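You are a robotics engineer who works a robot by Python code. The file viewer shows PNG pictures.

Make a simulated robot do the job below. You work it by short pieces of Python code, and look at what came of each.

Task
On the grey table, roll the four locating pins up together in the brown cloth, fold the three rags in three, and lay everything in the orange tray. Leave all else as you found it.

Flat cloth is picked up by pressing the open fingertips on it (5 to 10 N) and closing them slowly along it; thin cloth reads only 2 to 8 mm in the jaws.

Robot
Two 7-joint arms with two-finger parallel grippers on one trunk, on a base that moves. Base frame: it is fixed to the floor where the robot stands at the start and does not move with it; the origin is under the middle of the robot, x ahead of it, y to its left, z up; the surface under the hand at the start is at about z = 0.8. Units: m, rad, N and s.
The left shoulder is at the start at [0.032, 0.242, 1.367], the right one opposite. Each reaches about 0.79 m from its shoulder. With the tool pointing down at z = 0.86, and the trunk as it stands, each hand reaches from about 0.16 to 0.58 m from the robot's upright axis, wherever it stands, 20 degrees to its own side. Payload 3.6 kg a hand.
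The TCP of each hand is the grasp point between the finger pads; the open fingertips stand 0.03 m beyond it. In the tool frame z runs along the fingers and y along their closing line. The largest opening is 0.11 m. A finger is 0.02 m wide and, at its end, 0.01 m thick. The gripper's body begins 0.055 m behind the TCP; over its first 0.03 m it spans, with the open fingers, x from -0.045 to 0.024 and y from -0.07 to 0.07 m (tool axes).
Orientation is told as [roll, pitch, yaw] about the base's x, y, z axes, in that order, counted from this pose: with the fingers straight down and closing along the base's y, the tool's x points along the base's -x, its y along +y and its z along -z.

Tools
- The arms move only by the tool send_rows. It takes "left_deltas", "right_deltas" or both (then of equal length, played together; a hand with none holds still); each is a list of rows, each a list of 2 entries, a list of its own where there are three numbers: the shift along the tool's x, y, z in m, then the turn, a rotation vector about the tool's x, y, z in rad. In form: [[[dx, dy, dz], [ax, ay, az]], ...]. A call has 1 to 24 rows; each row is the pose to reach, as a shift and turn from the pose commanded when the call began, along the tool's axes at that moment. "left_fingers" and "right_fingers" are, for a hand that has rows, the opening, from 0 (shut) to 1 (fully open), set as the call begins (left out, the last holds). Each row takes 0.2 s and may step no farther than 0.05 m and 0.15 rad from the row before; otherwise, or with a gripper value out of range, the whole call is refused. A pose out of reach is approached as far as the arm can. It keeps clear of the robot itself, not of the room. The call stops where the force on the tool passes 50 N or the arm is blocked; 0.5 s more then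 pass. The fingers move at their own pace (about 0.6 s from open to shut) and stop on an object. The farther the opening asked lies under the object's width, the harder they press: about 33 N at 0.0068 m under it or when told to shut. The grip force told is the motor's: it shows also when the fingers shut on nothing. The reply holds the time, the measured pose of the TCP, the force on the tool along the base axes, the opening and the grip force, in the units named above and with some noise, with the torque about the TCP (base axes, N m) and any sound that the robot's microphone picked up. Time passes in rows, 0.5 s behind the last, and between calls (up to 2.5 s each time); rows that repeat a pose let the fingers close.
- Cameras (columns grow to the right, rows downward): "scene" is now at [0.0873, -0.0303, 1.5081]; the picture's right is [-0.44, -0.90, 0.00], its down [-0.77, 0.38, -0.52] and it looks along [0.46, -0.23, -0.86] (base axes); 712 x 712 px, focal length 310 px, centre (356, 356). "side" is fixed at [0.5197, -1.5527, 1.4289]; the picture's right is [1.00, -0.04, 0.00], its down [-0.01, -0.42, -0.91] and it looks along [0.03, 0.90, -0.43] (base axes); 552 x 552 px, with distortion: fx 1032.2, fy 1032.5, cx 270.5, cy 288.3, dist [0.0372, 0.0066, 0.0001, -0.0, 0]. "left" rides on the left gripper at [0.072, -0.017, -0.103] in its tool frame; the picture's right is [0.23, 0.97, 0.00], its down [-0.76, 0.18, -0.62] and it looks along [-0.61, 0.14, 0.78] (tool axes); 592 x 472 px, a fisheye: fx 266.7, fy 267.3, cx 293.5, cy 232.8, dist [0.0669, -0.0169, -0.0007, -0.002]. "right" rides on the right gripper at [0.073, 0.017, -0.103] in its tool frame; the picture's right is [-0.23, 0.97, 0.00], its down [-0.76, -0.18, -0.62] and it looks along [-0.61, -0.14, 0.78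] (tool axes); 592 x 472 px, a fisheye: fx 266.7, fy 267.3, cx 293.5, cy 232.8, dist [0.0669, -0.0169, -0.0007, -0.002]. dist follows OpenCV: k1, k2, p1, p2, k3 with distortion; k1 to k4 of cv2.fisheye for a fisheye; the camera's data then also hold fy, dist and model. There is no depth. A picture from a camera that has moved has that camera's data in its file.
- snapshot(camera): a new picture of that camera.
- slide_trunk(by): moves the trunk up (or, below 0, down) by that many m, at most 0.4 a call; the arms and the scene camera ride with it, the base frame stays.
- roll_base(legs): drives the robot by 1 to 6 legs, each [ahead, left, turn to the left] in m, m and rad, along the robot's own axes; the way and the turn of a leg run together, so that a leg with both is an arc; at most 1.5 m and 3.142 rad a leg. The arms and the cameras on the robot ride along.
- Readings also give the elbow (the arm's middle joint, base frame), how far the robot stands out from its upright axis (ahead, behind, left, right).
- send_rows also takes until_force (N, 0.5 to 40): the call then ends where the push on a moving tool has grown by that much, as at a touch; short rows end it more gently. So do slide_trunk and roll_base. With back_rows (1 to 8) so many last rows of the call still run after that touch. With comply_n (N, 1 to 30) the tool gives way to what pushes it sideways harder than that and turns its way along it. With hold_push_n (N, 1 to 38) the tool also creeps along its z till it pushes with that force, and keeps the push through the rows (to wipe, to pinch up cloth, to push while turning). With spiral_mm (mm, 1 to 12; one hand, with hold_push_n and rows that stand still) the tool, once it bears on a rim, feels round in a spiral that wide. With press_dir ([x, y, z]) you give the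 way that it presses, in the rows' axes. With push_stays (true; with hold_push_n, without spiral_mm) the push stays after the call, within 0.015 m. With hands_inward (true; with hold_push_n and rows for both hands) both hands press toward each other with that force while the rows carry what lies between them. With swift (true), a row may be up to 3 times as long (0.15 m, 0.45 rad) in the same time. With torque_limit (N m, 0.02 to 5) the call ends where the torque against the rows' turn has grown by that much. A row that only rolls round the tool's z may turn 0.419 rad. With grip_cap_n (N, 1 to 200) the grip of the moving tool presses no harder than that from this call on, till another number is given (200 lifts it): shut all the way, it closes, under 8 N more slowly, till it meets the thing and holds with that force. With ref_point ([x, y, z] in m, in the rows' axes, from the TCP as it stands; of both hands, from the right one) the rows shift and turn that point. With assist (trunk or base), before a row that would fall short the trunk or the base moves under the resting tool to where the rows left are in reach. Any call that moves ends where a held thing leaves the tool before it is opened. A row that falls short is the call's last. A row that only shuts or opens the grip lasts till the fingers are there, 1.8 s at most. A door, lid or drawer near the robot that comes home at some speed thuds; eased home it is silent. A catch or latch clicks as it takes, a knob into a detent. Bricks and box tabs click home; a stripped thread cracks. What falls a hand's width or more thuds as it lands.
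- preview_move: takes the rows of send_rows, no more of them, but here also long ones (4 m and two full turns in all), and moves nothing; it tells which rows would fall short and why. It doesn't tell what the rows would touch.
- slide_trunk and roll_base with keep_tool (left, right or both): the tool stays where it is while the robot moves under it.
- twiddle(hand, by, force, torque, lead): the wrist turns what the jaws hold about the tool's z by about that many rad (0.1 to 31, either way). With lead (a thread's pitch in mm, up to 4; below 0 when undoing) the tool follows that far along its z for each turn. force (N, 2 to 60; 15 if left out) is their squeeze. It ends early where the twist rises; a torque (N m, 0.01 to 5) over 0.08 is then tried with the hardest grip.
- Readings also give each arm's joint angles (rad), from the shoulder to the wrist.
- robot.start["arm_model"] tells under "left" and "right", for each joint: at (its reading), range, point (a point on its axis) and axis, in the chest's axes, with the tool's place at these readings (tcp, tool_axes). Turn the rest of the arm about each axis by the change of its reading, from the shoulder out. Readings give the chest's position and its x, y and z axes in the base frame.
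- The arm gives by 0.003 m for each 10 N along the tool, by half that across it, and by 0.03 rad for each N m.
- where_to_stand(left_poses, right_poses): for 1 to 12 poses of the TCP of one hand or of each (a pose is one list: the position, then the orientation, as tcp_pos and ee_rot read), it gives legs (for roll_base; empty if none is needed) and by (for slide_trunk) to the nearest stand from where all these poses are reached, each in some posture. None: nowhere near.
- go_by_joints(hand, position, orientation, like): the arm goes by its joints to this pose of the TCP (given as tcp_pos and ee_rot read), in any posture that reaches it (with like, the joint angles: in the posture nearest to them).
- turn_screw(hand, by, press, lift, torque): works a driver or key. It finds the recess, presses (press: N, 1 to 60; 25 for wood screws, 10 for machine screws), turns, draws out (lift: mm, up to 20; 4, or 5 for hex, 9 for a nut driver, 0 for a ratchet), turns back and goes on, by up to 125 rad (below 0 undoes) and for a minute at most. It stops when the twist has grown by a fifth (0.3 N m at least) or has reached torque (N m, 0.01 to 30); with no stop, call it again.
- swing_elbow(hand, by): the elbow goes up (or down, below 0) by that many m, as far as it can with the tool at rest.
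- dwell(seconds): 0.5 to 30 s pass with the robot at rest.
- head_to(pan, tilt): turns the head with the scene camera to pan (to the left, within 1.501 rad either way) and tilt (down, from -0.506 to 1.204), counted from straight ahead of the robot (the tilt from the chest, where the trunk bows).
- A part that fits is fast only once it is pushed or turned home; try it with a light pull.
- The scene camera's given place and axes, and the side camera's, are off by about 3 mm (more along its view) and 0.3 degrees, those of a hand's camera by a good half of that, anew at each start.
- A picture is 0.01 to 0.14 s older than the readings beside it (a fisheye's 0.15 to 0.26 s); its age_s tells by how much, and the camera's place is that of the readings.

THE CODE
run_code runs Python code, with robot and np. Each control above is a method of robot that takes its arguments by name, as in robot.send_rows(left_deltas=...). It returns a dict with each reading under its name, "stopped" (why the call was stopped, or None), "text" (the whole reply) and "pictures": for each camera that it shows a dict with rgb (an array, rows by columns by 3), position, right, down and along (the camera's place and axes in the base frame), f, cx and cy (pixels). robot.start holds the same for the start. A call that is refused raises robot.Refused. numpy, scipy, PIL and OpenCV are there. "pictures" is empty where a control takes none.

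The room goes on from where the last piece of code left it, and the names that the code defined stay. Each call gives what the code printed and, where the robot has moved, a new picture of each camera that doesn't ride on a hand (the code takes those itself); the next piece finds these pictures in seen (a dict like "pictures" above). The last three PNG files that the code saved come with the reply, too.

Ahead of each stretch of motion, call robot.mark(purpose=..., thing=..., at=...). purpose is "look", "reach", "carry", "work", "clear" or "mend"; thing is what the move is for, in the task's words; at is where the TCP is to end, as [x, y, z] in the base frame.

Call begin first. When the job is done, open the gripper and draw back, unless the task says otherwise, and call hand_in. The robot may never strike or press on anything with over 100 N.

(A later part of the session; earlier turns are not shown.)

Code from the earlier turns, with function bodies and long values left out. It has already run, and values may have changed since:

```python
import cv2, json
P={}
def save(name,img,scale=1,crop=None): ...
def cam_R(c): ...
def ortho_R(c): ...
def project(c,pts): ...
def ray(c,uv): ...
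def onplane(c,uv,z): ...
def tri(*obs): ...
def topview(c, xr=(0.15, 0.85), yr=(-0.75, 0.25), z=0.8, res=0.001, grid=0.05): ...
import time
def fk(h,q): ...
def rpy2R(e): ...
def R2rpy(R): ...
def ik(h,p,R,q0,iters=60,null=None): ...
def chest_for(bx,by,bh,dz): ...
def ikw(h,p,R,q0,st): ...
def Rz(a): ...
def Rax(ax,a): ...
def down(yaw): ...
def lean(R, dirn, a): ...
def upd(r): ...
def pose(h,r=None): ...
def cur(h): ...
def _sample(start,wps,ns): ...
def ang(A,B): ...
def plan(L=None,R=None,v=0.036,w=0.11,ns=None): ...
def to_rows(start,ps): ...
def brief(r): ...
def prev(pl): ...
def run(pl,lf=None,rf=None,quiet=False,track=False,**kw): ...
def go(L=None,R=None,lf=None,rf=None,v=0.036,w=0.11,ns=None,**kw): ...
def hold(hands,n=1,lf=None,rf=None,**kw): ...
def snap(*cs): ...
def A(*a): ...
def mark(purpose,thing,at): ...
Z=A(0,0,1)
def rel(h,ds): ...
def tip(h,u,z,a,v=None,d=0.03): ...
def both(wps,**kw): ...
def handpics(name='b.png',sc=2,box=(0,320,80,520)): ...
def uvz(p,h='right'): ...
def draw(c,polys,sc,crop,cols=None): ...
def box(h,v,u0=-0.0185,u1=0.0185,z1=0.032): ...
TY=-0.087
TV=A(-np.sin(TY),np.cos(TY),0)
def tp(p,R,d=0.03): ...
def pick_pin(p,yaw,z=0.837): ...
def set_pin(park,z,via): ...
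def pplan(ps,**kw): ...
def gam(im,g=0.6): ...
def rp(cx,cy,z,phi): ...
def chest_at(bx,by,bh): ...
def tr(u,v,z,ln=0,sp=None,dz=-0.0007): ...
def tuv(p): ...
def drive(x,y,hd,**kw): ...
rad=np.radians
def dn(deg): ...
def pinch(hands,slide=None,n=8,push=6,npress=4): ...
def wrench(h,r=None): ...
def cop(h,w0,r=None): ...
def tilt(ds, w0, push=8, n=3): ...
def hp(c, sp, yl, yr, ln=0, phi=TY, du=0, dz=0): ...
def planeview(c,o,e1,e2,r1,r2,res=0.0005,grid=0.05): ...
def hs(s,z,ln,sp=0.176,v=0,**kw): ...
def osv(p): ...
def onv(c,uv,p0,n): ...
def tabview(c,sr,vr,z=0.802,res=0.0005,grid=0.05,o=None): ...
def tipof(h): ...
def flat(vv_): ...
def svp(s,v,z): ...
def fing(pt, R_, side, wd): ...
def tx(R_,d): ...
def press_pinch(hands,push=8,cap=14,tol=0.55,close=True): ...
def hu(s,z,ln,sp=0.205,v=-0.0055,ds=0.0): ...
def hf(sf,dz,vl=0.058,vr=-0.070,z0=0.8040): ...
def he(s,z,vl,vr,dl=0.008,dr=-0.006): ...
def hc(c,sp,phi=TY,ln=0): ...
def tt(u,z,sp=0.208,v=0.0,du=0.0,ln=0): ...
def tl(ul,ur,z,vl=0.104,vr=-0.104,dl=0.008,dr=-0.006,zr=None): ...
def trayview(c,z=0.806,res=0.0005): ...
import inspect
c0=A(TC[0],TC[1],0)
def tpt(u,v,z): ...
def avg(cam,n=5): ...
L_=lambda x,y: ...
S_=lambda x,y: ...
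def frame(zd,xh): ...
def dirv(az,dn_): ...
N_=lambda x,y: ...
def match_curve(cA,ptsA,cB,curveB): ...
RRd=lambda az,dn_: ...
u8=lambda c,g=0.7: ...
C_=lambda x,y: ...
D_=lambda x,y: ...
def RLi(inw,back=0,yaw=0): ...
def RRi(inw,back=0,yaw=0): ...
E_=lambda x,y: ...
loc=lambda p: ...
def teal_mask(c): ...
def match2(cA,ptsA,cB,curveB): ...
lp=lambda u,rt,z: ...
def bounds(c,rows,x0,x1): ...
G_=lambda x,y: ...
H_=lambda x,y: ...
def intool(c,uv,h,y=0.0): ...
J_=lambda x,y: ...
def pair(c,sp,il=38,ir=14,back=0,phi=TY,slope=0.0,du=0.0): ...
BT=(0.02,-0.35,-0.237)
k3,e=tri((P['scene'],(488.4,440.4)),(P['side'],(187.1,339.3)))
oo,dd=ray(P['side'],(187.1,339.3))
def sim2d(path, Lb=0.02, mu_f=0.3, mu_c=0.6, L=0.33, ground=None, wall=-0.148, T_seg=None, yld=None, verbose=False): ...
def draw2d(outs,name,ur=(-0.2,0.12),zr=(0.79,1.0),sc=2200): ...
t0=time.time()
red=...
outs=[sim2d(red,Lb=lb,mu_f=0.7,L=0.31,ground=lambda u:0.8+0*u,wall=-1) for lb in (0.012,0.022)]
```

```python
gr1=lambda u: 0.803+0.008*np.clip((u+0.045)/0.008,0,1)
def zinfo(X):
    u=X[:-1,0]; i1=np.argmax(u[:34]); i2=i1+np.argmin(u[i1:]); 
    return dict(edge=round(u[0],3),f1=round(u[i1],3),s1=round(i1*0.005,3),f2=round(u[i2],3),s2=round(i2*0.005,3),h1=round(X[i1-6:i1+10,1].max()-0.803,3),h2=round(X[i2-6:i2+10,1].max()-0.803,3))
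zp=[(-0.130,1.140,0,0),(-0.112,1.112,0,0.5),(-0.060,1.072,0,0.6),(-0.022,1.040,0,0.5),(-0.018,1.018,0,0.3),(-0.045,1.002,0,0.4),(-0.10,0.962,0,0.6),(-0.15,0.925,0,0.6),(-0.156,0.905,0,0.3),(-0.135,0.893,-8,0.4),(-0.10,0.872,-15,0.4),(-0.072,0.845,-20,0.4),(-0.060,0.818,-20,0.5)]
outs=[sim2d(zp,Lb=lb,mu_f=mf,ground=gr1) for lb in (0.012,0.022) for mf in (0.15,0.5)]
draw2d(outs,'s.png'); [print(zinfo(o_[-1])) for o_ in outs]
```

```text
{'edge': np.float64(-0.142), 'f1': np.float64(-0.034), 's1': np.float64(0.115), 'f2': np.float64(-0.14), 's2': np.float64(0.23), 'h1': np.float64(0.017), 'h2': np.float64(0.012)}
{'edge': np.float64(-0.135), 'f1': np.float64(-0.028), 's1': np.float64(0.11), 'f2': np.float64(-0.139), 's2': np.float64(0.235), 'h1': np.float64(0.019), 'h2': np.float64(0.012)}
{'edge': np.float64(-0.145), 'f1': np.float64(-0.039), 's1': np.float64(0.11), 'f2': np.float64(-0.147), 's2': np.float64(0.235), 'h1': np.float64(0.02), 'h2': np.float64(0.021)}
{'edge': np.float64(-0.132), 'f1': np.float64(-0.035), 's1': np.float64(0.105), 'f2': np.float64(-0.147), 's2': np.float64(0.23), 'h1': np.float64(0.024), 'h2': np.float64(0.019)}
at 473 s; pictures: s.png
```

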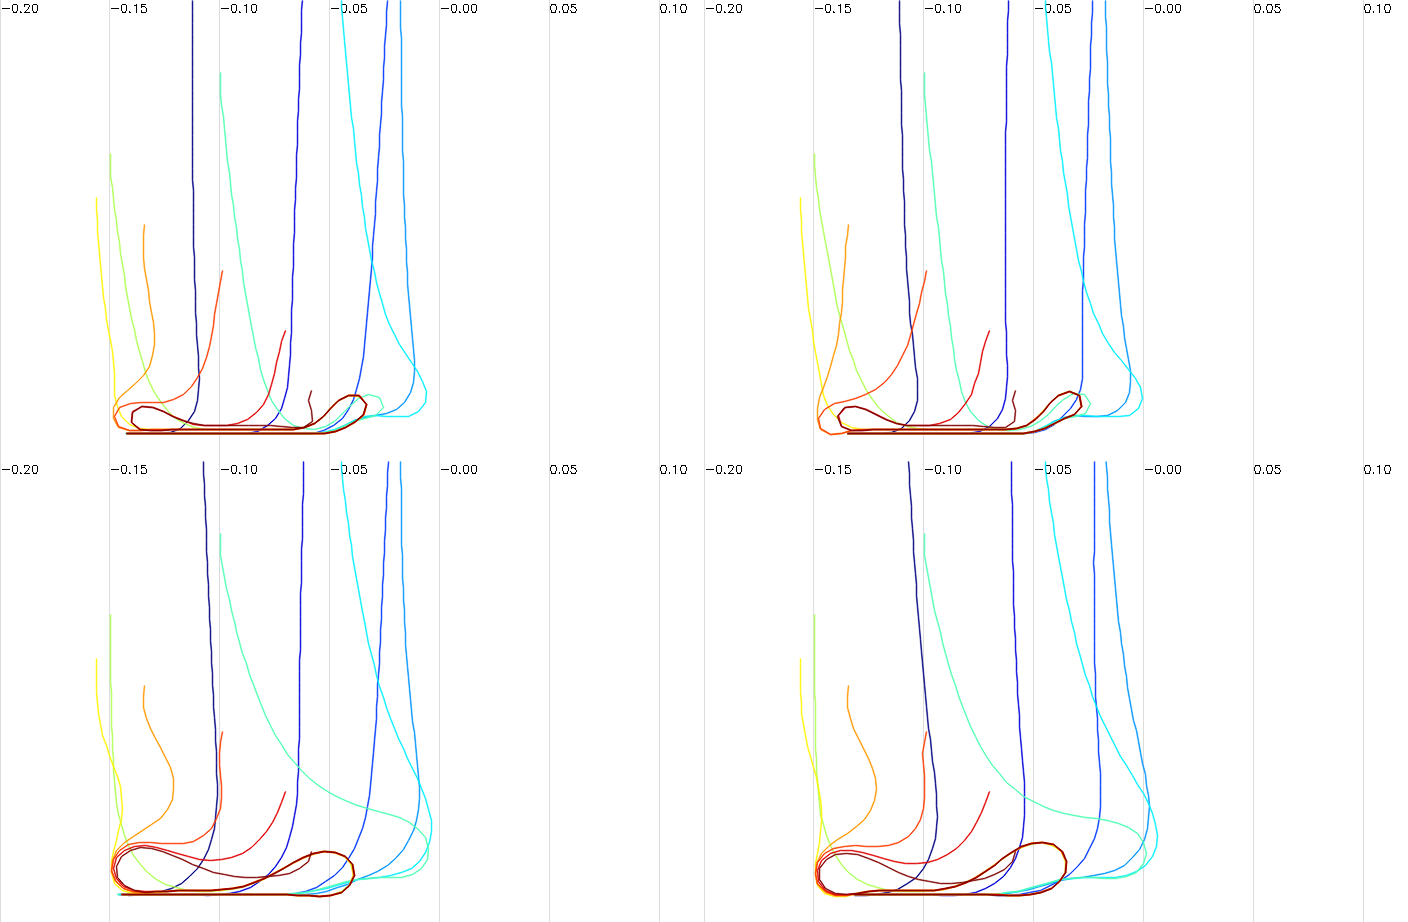

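```python
snap('scene','side','left','right')
save('pv.png',planeview(P['scene'],tpt(-0.124,0,0),-TV,Z,(-0.17,0.17),(0.82,1.25),res=0.0005))
save('sd.png',u8('side',0.6),4,(20,250,180,470))
print(tuv(tri((P['scene'],(486,446)),(P['side'],(53,407)))[0]),tri((P['scene'],(486,446)),(P['side'],(53,407))))
```

```text
[-0.149 -0.128] (array([ 0.332, -0.649,  0.876]), [0.0006, 0.0006])
at 476 s; pictures: pv.png, sd.png
```

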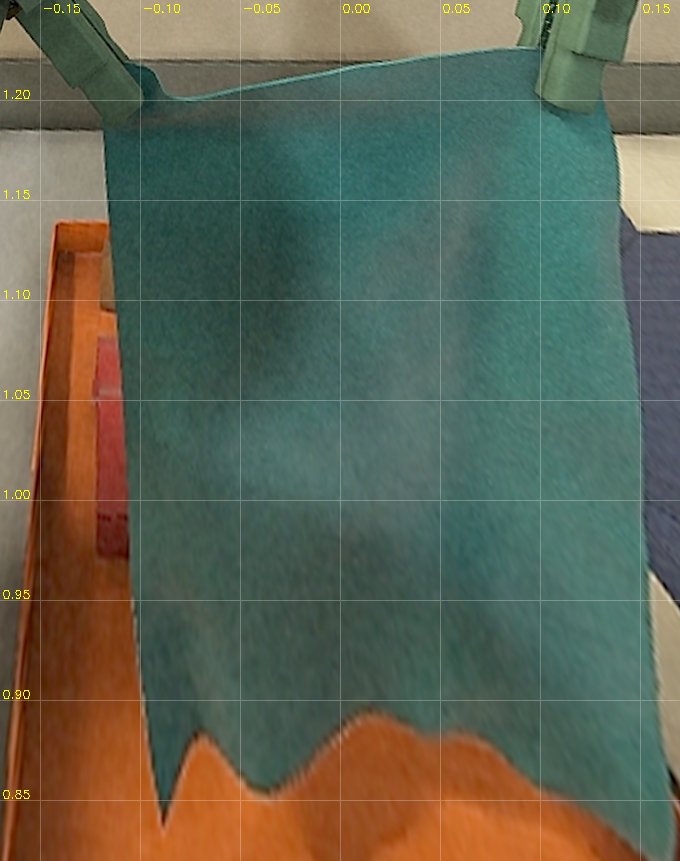

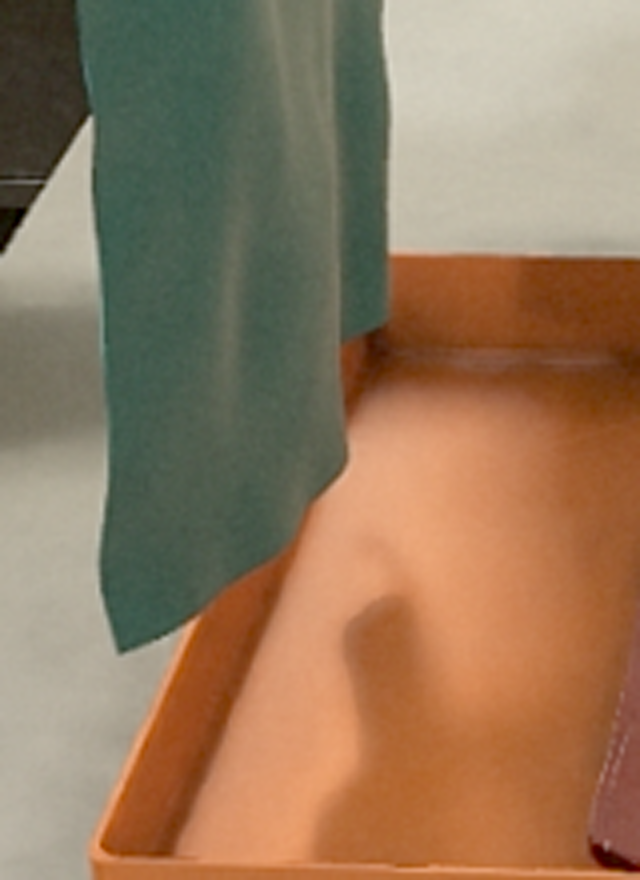

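```python
def zt(u,z,back=0,il=38,ir=14,sp=0.208,v=0.006,dz=0.009,du=0.0):
    return pair(tpt(u,v,z),sp,il,ir,back,TY,np.arcsin(dz/sp),du)
ps=[zt(-0.108,1.165),zt(-0.104,1.135),zt(-0.092,1.108),zt(-0.060,1.072)]
pl=pplan(ps,v=0.017); rr=prev(pl)
if 'every row' in rr['text']:
    mark('work','teal rag',ps[-1][1][0]); r=run(pl,track=True)
    snap('scene','side','left','right')
    save('tv.png',trayview('scene')); save('sd.png',u8('side',0.6),4,(30,260,260,490)); handpics('hp.png',2,(0,260,120,480))
```

```text
preview n=10: every row is in reach
t=478.5 stop=None
 l p=[0.4422, -0.4022, 1.0998] rpy=[ 0.002 -0.663 -1.654] F=[ 1.6 -0.6  0.8] w=0.0019 g=18.2 q=[ 2.11  0.71 -1.94  2.09  2.13 -0.8   0.02] el=[ 0.41 -0.    1.31]
 r p=[0.4212, -0.6354, 1.0964] rpy=[-0.003 -0.25   1.489] F=[-0.3  0.7  0.2] w=0.0020 g=15.6 q=[ 1.67  0.84 -1.32  1.86  2.41 -1.95 -0.05] el=[ 0.2  -0.86  1.22]
  left joints allow a turn about the tool's z of: [3.316, -3.665] | right joints allow a turn about the tool's z of: [3.84, -3.491] (wall 13s)
at 479 s; pictures: scene, side, tv.png, sd.png, hp.png
```

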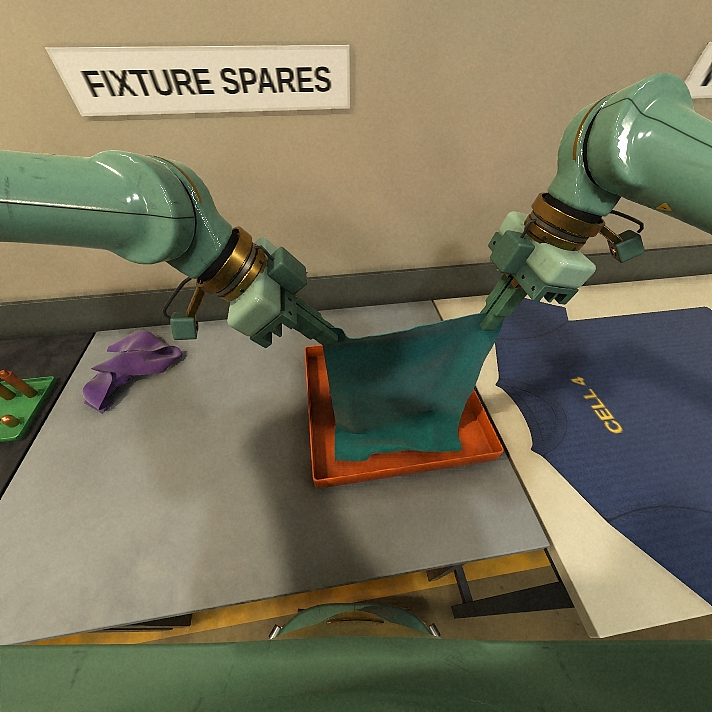

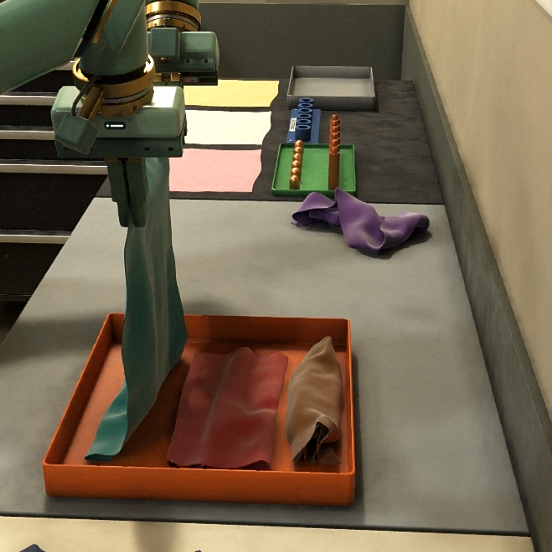

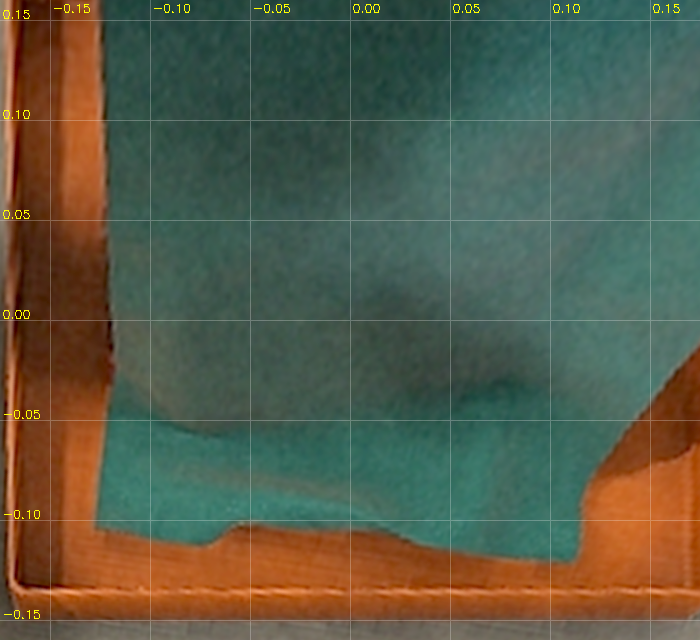

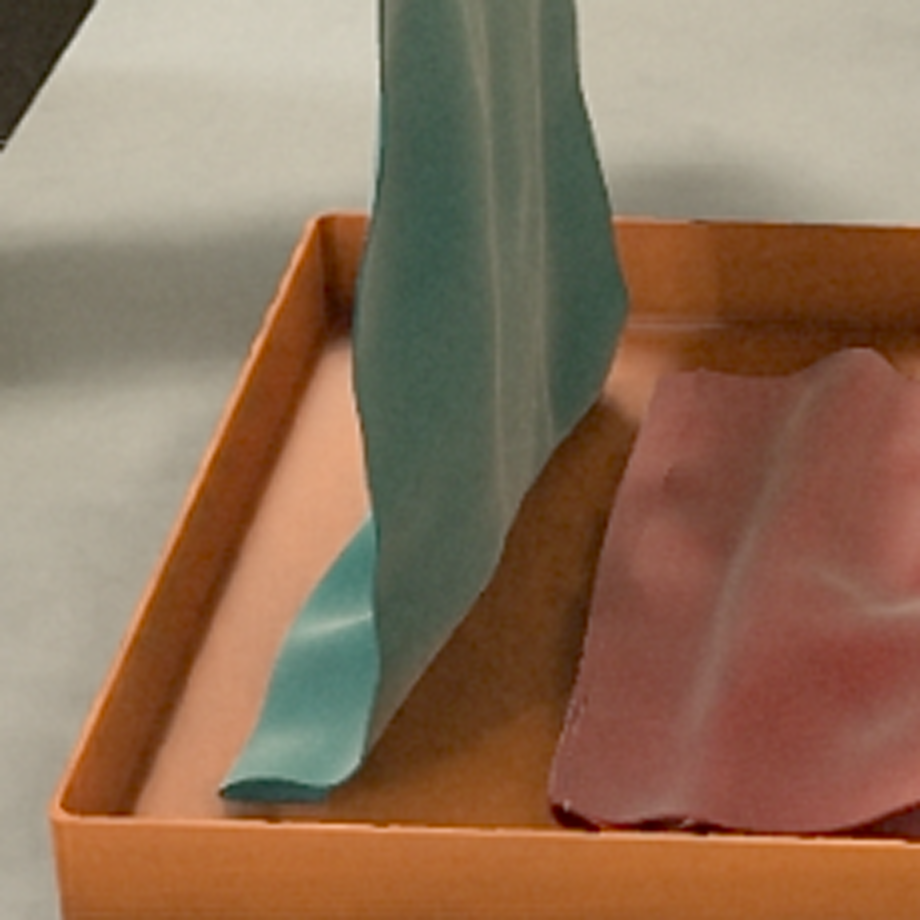

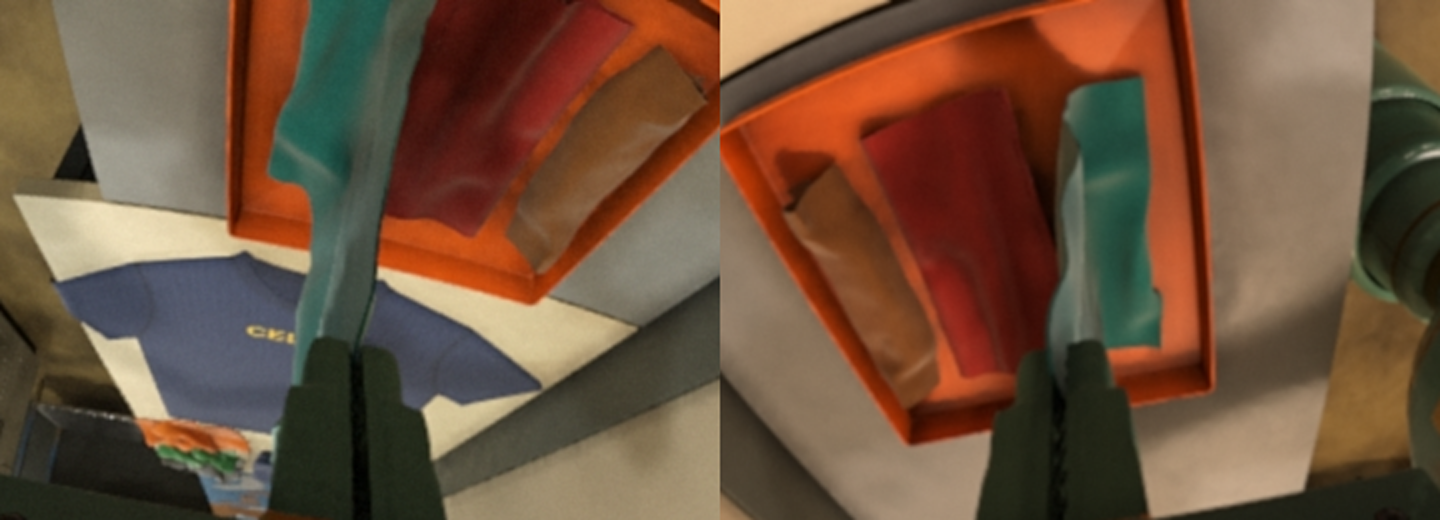

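```python
snap('scene','side','left','right')
tv2=lambda c,ur=(-0.16,0.02),z=0.805: gam(tabview(P[c],ur,(-0.17,0.17),z=z,res=0.0003,o=c0),0.85)
save('a.png',np.vstack([tv2('right'),tv2('scene')]))
save('sd.png',u8('side',0.6),12,(70,410,160,480))
```

```text
at 480 s; pictures: a.png, sd.png
```

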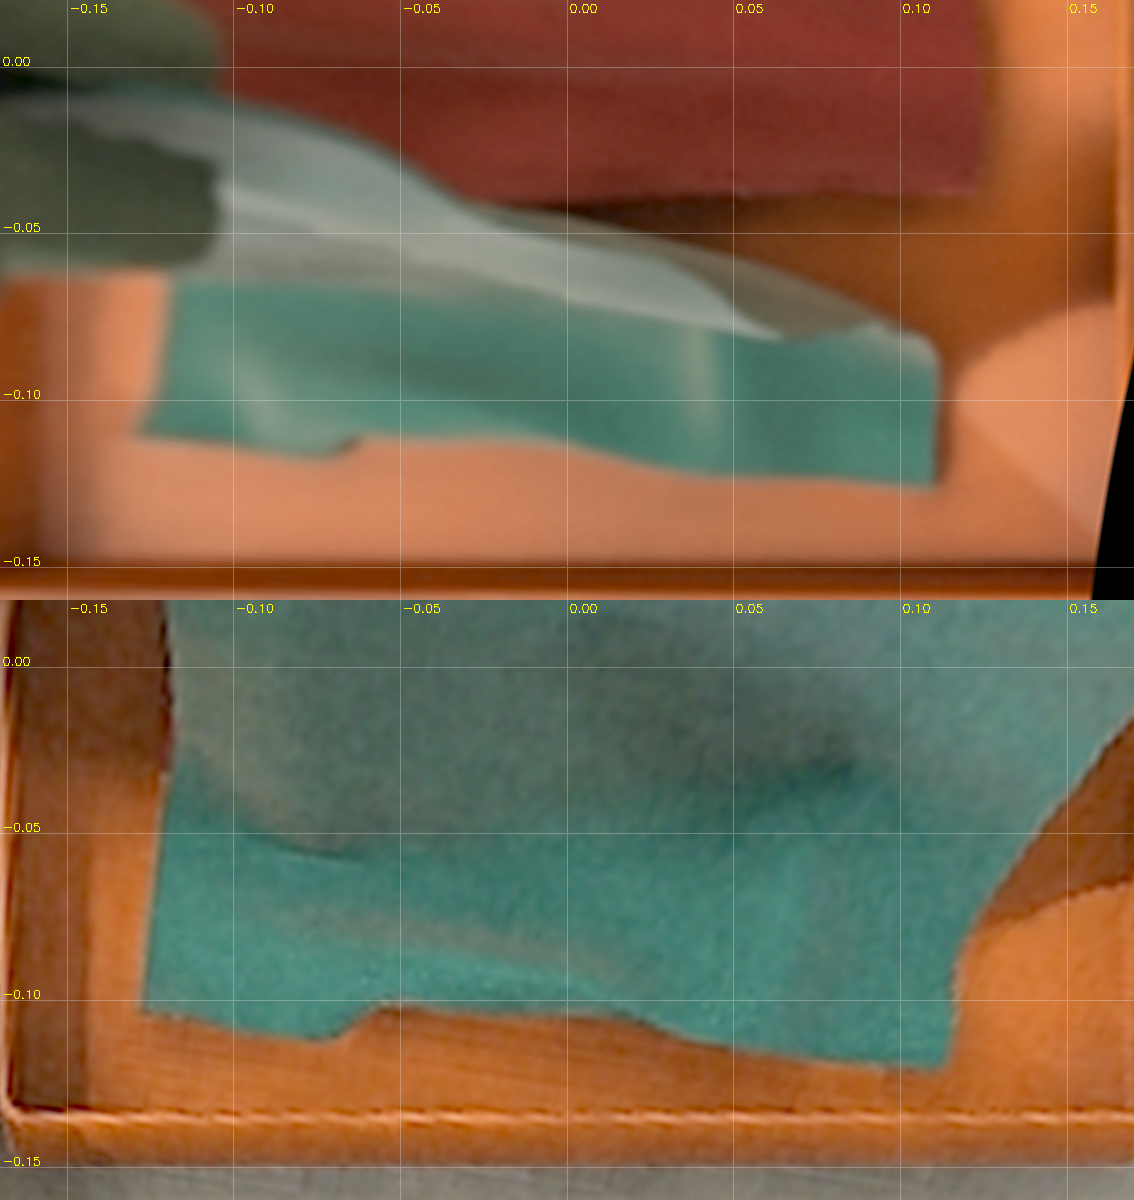

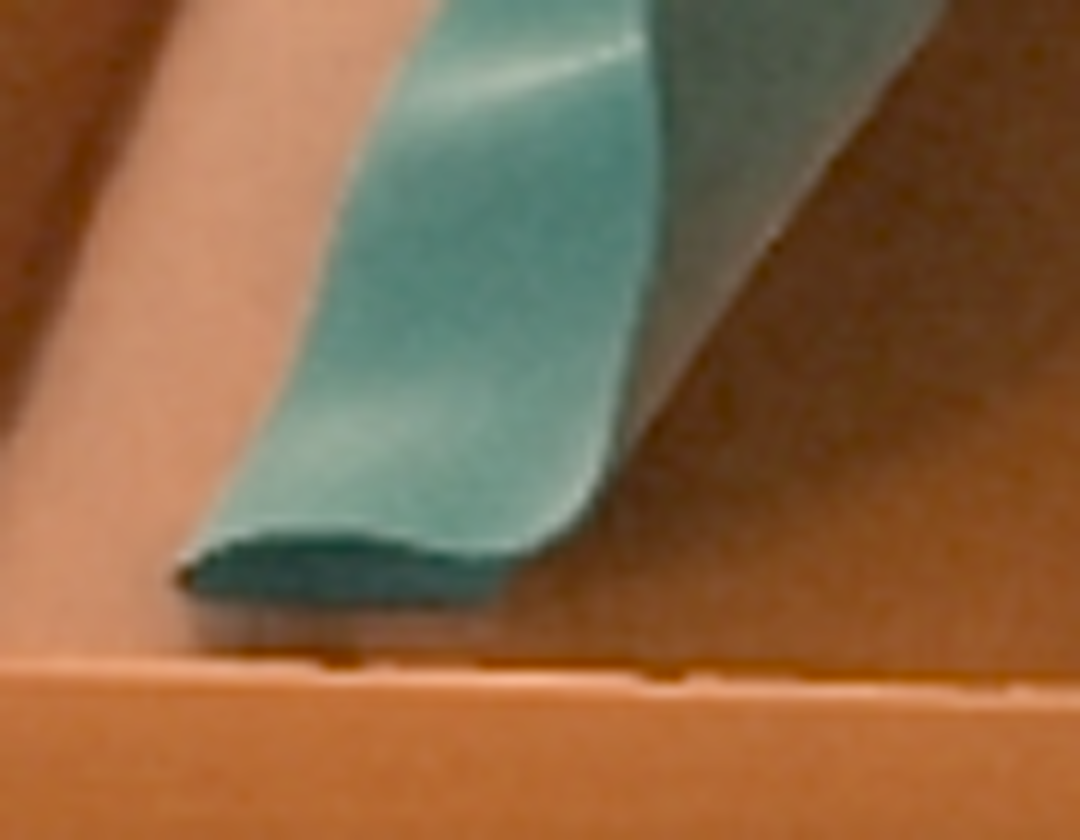

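```python
src=inspect.getsource(sim2d)
src=src.replace("def sim2d(","def sim2r(").replace("yld=None,verbose=False","yld=None,curl=0.0")
src=src.replace("rest=np.zeros(N-2)","rest=np.zeros(N-2); rest[:5]=curl/5")
src=src.replace("pw=np.maximum(wall-Y[:,0],0)*(X0[:,1]<0.838); E+=0.5*kc*(pw**2).sum(); G[:,0]-=kc*pw",
"dv=Y-np.stack([np.full(N,-0.152),np.minimum(Y[:,1],0.834)],1); dl=np.linalg.norm(dv,axis=1)+1e-9; nw=dv/dl[:,None]; pw=np.maximum(0.0048-dl,0); E+=0.5*kc*(pw**2).sum(); G-=kc*pw[:,None]*nw")
src=src.replace("d=np.stack([mu*fn/s+kc*(pw>0),kc*(pen>0)],1).ravel();","\n            for i in np.where(pw>0)[0]: H[2*i:2*i+2,2*i:2*i+2]+=kc*np.outer(nw[i],nw[i])\n            d=np.stack([mu*fn/s,kc*(pen>0)],1).ravel();")
src=src.replace("dt=0.02","dt=0.01")
exec(src)
zp1=[(-0.185,1.19,0,0),(-0.185,1.18,0,0.5),(-0.178,1.14,0,0.5),(-0.155,1.127,0,0.4),(-0.13,1.112,0,0.4),(-0.105,1.097,0,0.4),(-0.08,1.08,0,0.4),(-0.05,1.06,0,0.4),(-0.022,1.040,0,0.4)]
outs=[sim2r(zp1,Lb=lb,mu_f=0.25,ground=gr1,curl=cu) for lb in (0.012,0.022) for cu in (-0.6,0.6)]
draw2d(outs,'s.png',ur=(-0.22,0.03),zr=(0.79,0.93),sc=3000); print([o_[-1][0] for o_ in outs])
```

```text
[array([-0.163,  0.803]), array([-0.2  ,  0.803]), array([-0.194,  0.802]), array([-0.214,  0.804])]
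at 480 s; pictures: s.png
```

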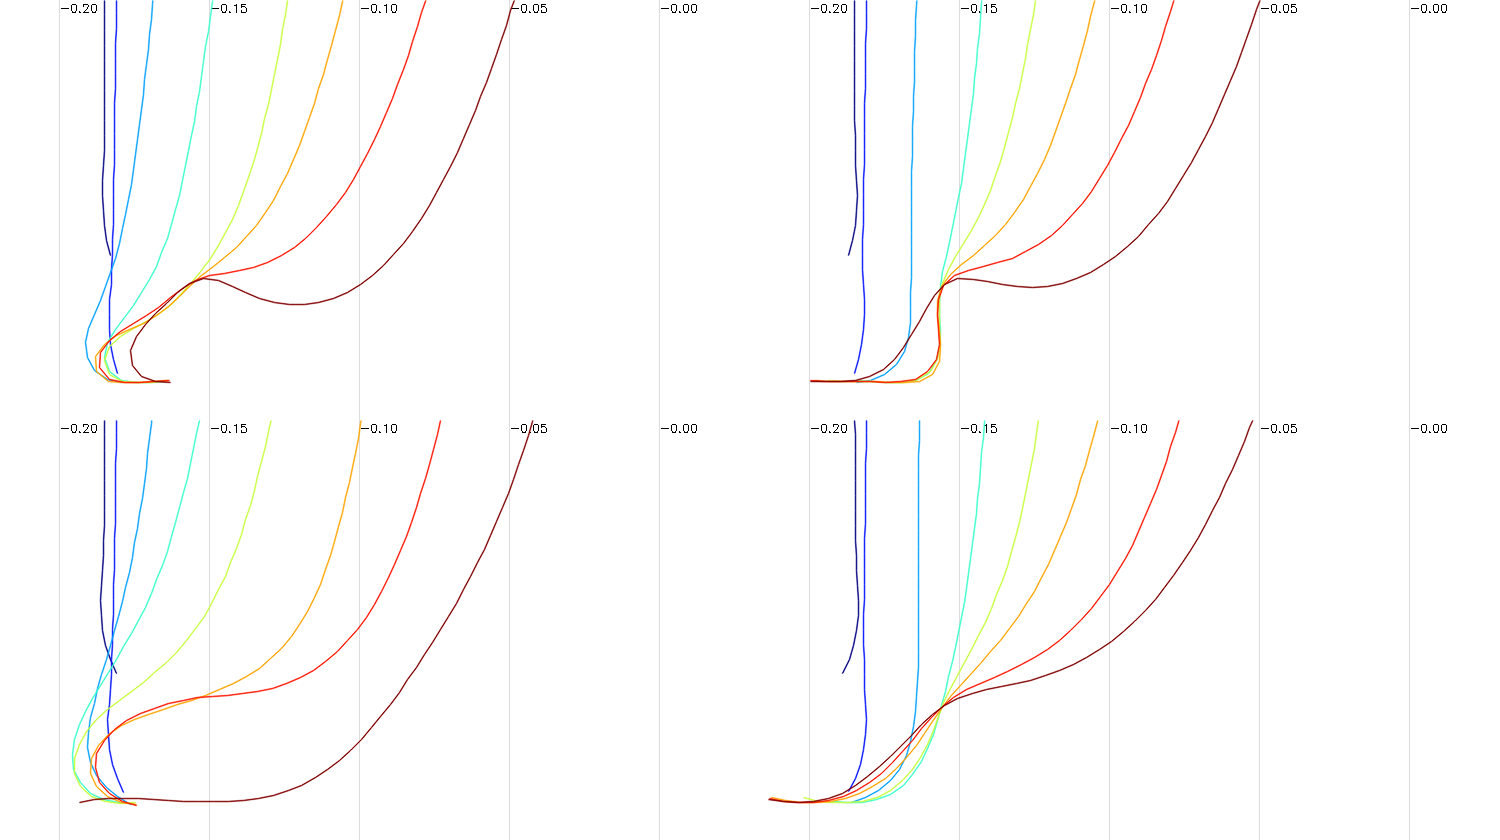

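```python
ps=[zt(-0.085,1.125),zt(-0.125,1.178),zt(-0.170,1.188),zt(-0.193,1.172),zt(-0.192,1.145)]
pl=pplan(ps,v=0.022); rr=prev(pl)
if 'every row' in rr['text']:
    mark('mend','teal rag',ps[-1][1][0]); r=run(pl,track=True)
    snap('scene','side','left','right')
    save('sd.png',u8('side',0.6),4,(0,280,200,500)); handpics('hp.png',2,(0,260,120,480))
```

```text
preview n=14: every row is in reach
t=483.0 stop=None
 l p=[0.3104, -0.3902, 1.1734] rpy=[ 0.003 -0.661 -1.66 ] F=[ 1.6 -0.2  1.1] w=0.0019 g=18.3 q=[ 2.47  0.71 -1.87  2.46  2.15 -0.75  0.45] el=[0.36 0.01 1.39]
 r p=[0.2897, -0.623, 1.1699] rpy=[-0.002 -0.246  1.487] F=[-0.3  0.2  0.3] w=0.0020 g=15.8 q=[ 2.    1.09 -1.38  2.28  2.74 -1.95  0.18] el=[ 0.12 -0.89  1.27]
  left joints allow a turn about the tool's z of: [4.712, -3.316] | right joints allow a turn about the tool's z of: [3.491, -3.491] (wall 13s)
at 484 s; pictures: scene, side, sd.png, hp.png
```

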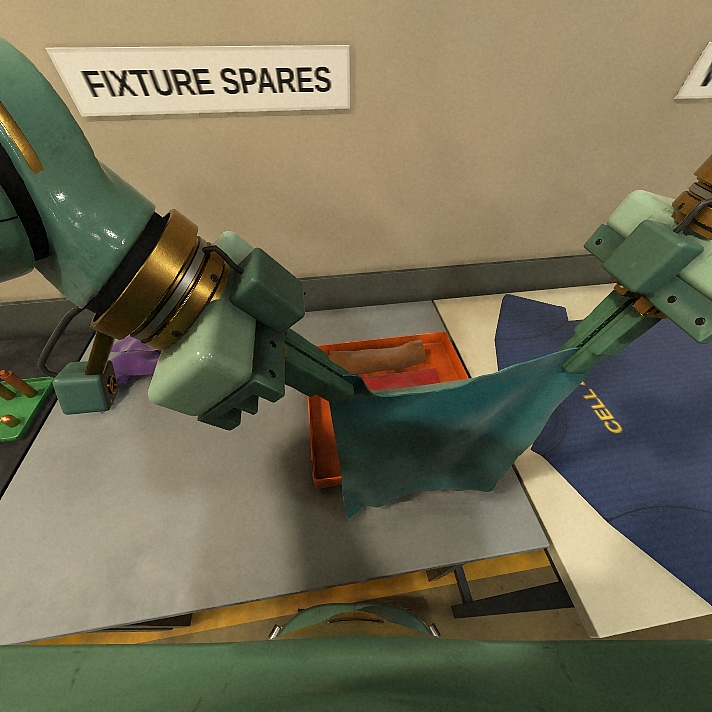

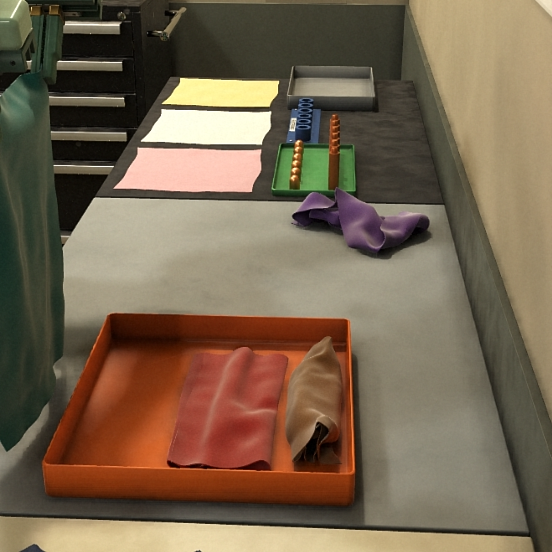

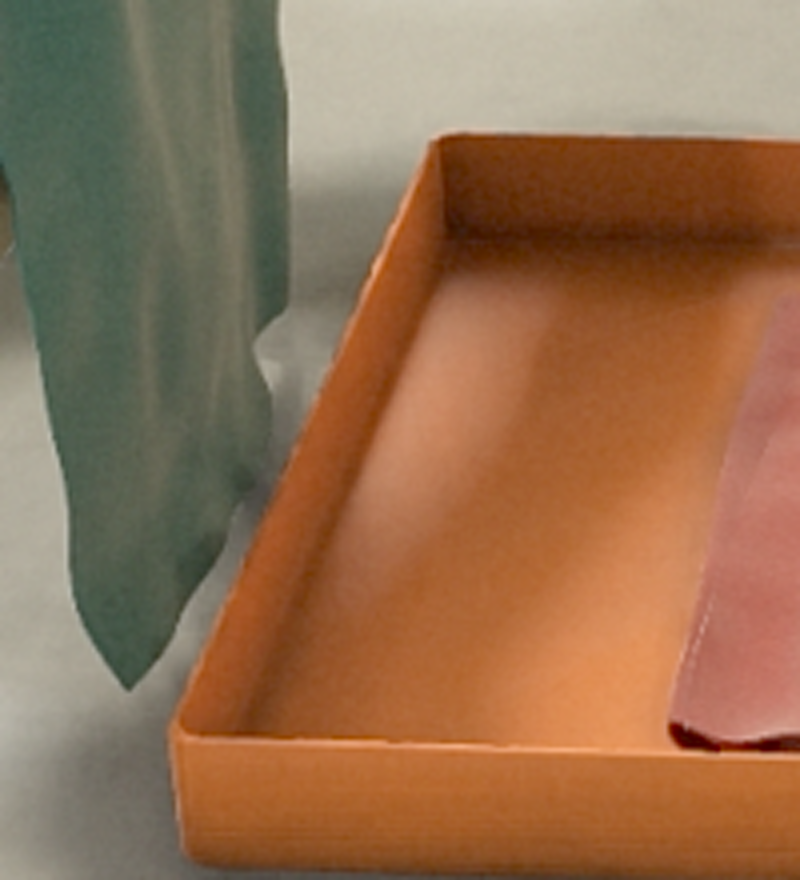

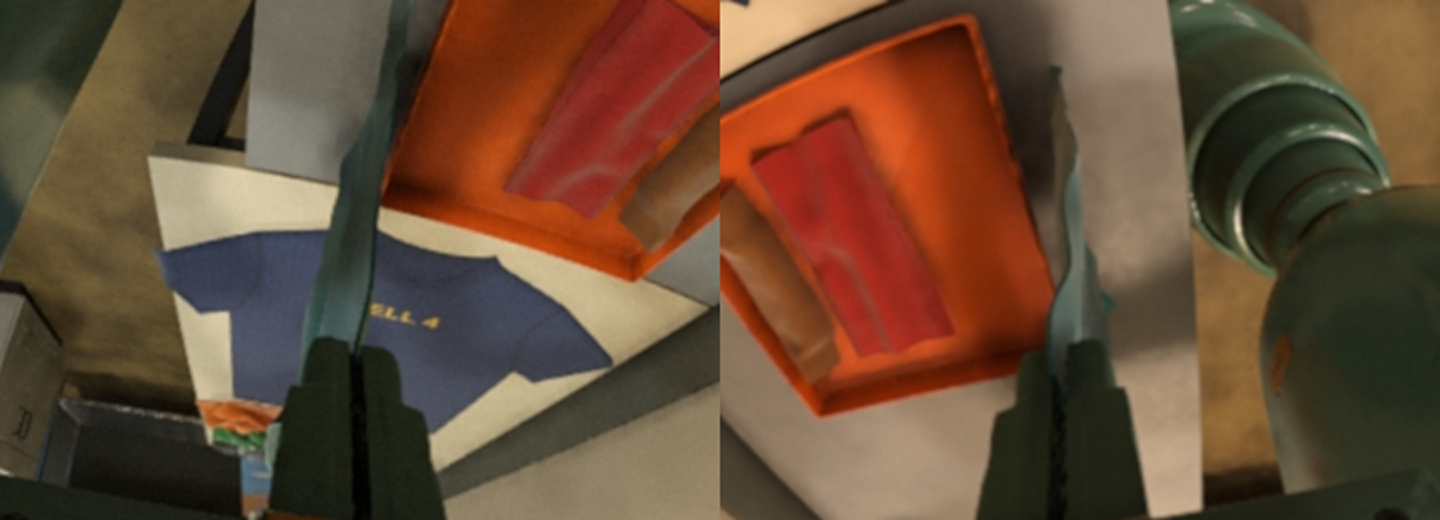

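```python
ps=[zt(-0.150,1.137),zt(-0.115,1.117),zt(-0.085,1.089),zt(-0.058,1.060)]
pl=pplan(ps,v=0.018); rr=prev(pl)
if 'every row' in rr['text']:
    mark('work','teal rag',ps[-1][1][0]); r=run(pl,track=True)
    snap('scene','side','left','right')
    save('sd.png',u8('side',0.6),4,(10,280,230,500)); save('a.png',np.vstack([tv2('right',(-0.2,0.0)),tv2('scene',(-0.2,0.0))]))
```

```text
preview n=12: every row is in reach
t=487.7 stop=None
 l p=[0.4443, -0.403, 1.088] rpy=[ 0.004 -0.663 -1.663] F=[ 1.6 -0.1  1.1] w=0.0019 g=18.7 q=[ 2.09  0.7  -1.96  2.08  2.11 -0.77 -0.01] el=[ 0.41 -0.01  1.3 ]
 r p=[0.4233, -0.6346, 1.0852] rpy=[-0.003 -0.25   1.489] F=[-0.3  0.4  0.1] w=0.0020 g=15.7 q=[ 1.7   0.84 -1.4   1.85  2.38 -1.87 -0.11] el=[ 0.2  -0.86  1.22]
  left joints allow a turn about the tool's z of: [3.316, -3.665] | right joints allow a turn about the tool's z of: [3.84, -3.491] (wall 12s)
at 488 s; pictures: scene, side, sd.png, a.png
```

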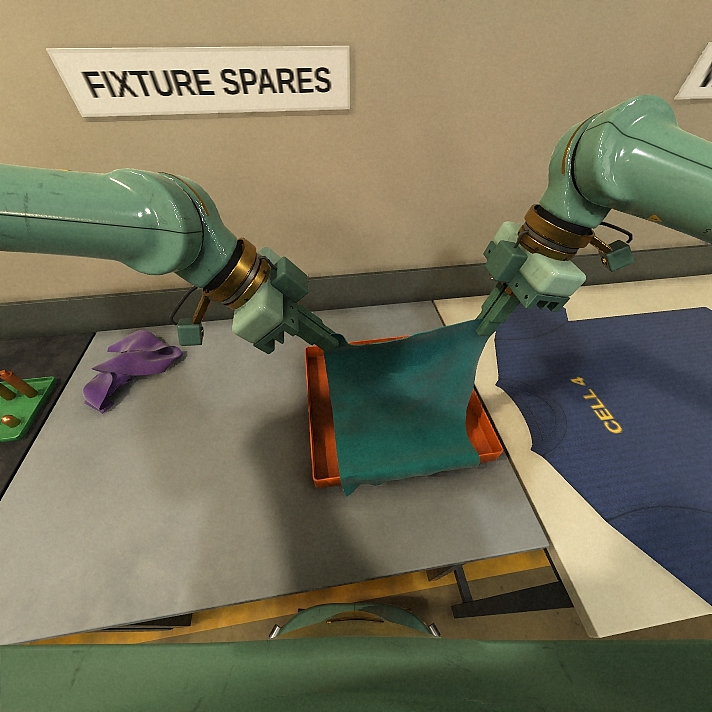

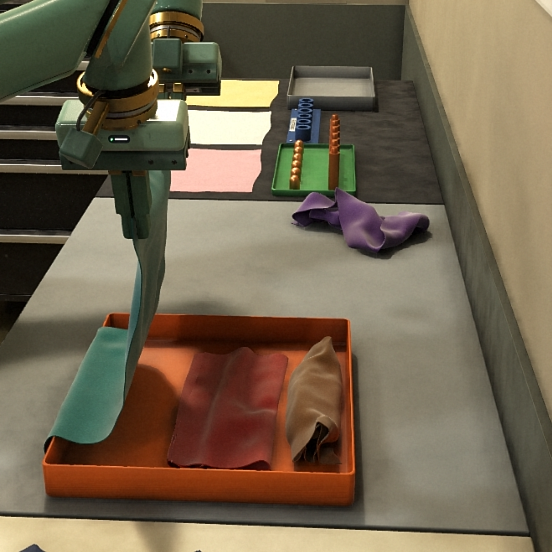

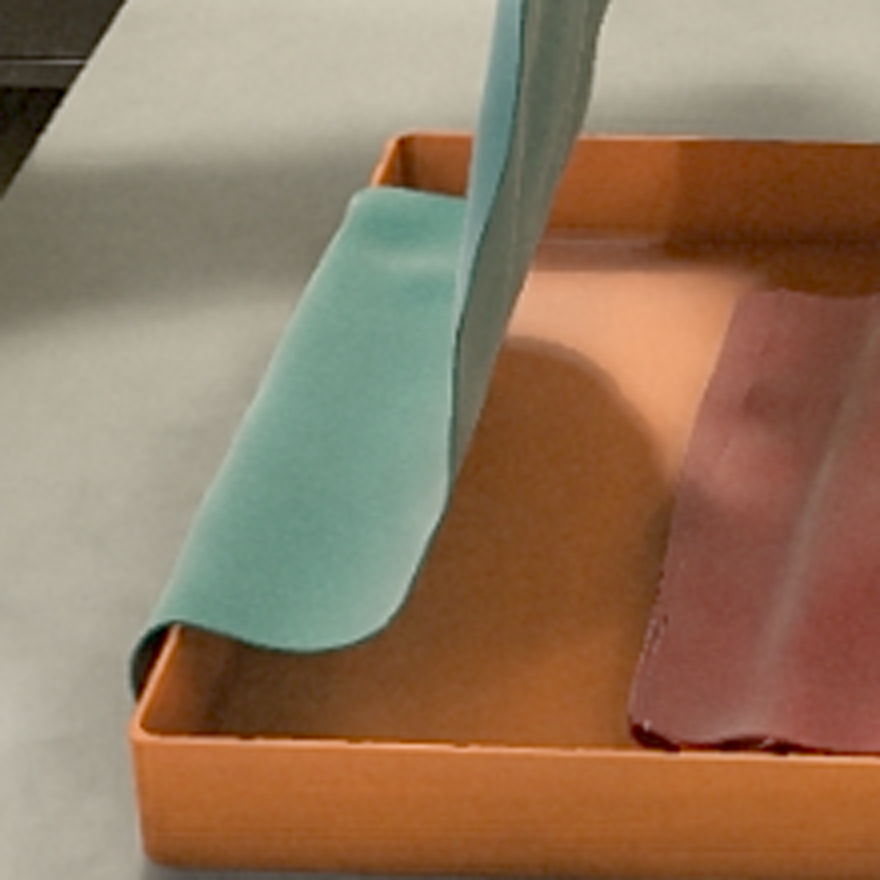

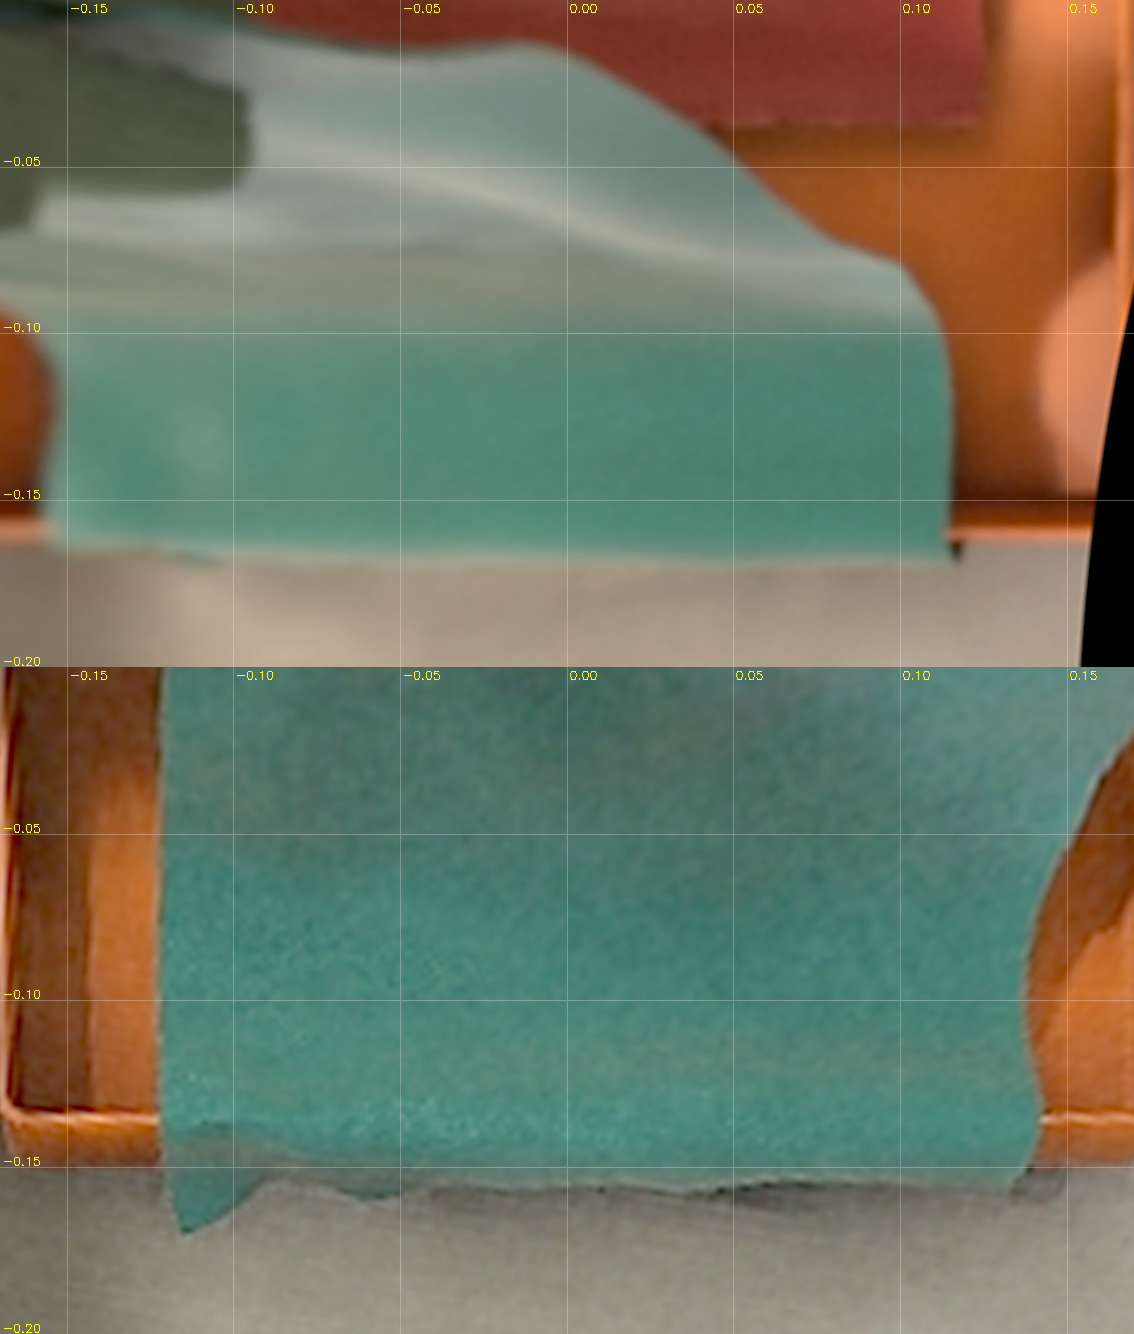

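```python
ps=[zt(-0.090,1.112),zt(-0.110,1.149)]
pl=pplan(ps,v=0.02)
mark('mend','teal rag',ps[-1][1][0]); r=run(pl,track=True)
snap('scene','side','left','right')
save('sd.png',u8('side',0.6),4,(10,280,230,500)); save('a.png',np.vstack([tv2('right',(-0.2,-0.05)),tv2('scene',(-0.2,-0.05))]))
```

```text
t=490.1 stop=None
 l p=[0.3922, -0.3977, 1.1771] rpy=[ 0.002 -0.663 -1.661] F=[1.6 0.  0.7] w=0.0019 g=18.7 q=[ 2.33  0.73 -1.87  2.2   2.32 -0.89  0.15] el=[0.38 0.01 1.36]
 r p=[0.3716, -0.6303, 1.174] rpy=[-0.003 -0.246  1.487] F=[-0.2  0.4  0.2] w=0.0020 g=15.1 q=[ 1.95  0.92 -1.4   1.97  2.67 -2.01  0.07] el=[ 0.17 -0.87  1.27]
  left joints allow a turn about the tool's z of: [4.363, -3.491] | right joints allow a turn about the tool's z of: [3.491, -3.491] (wall 8s)
at 491 s; pictures: scene, side, sd.png, a.png
```

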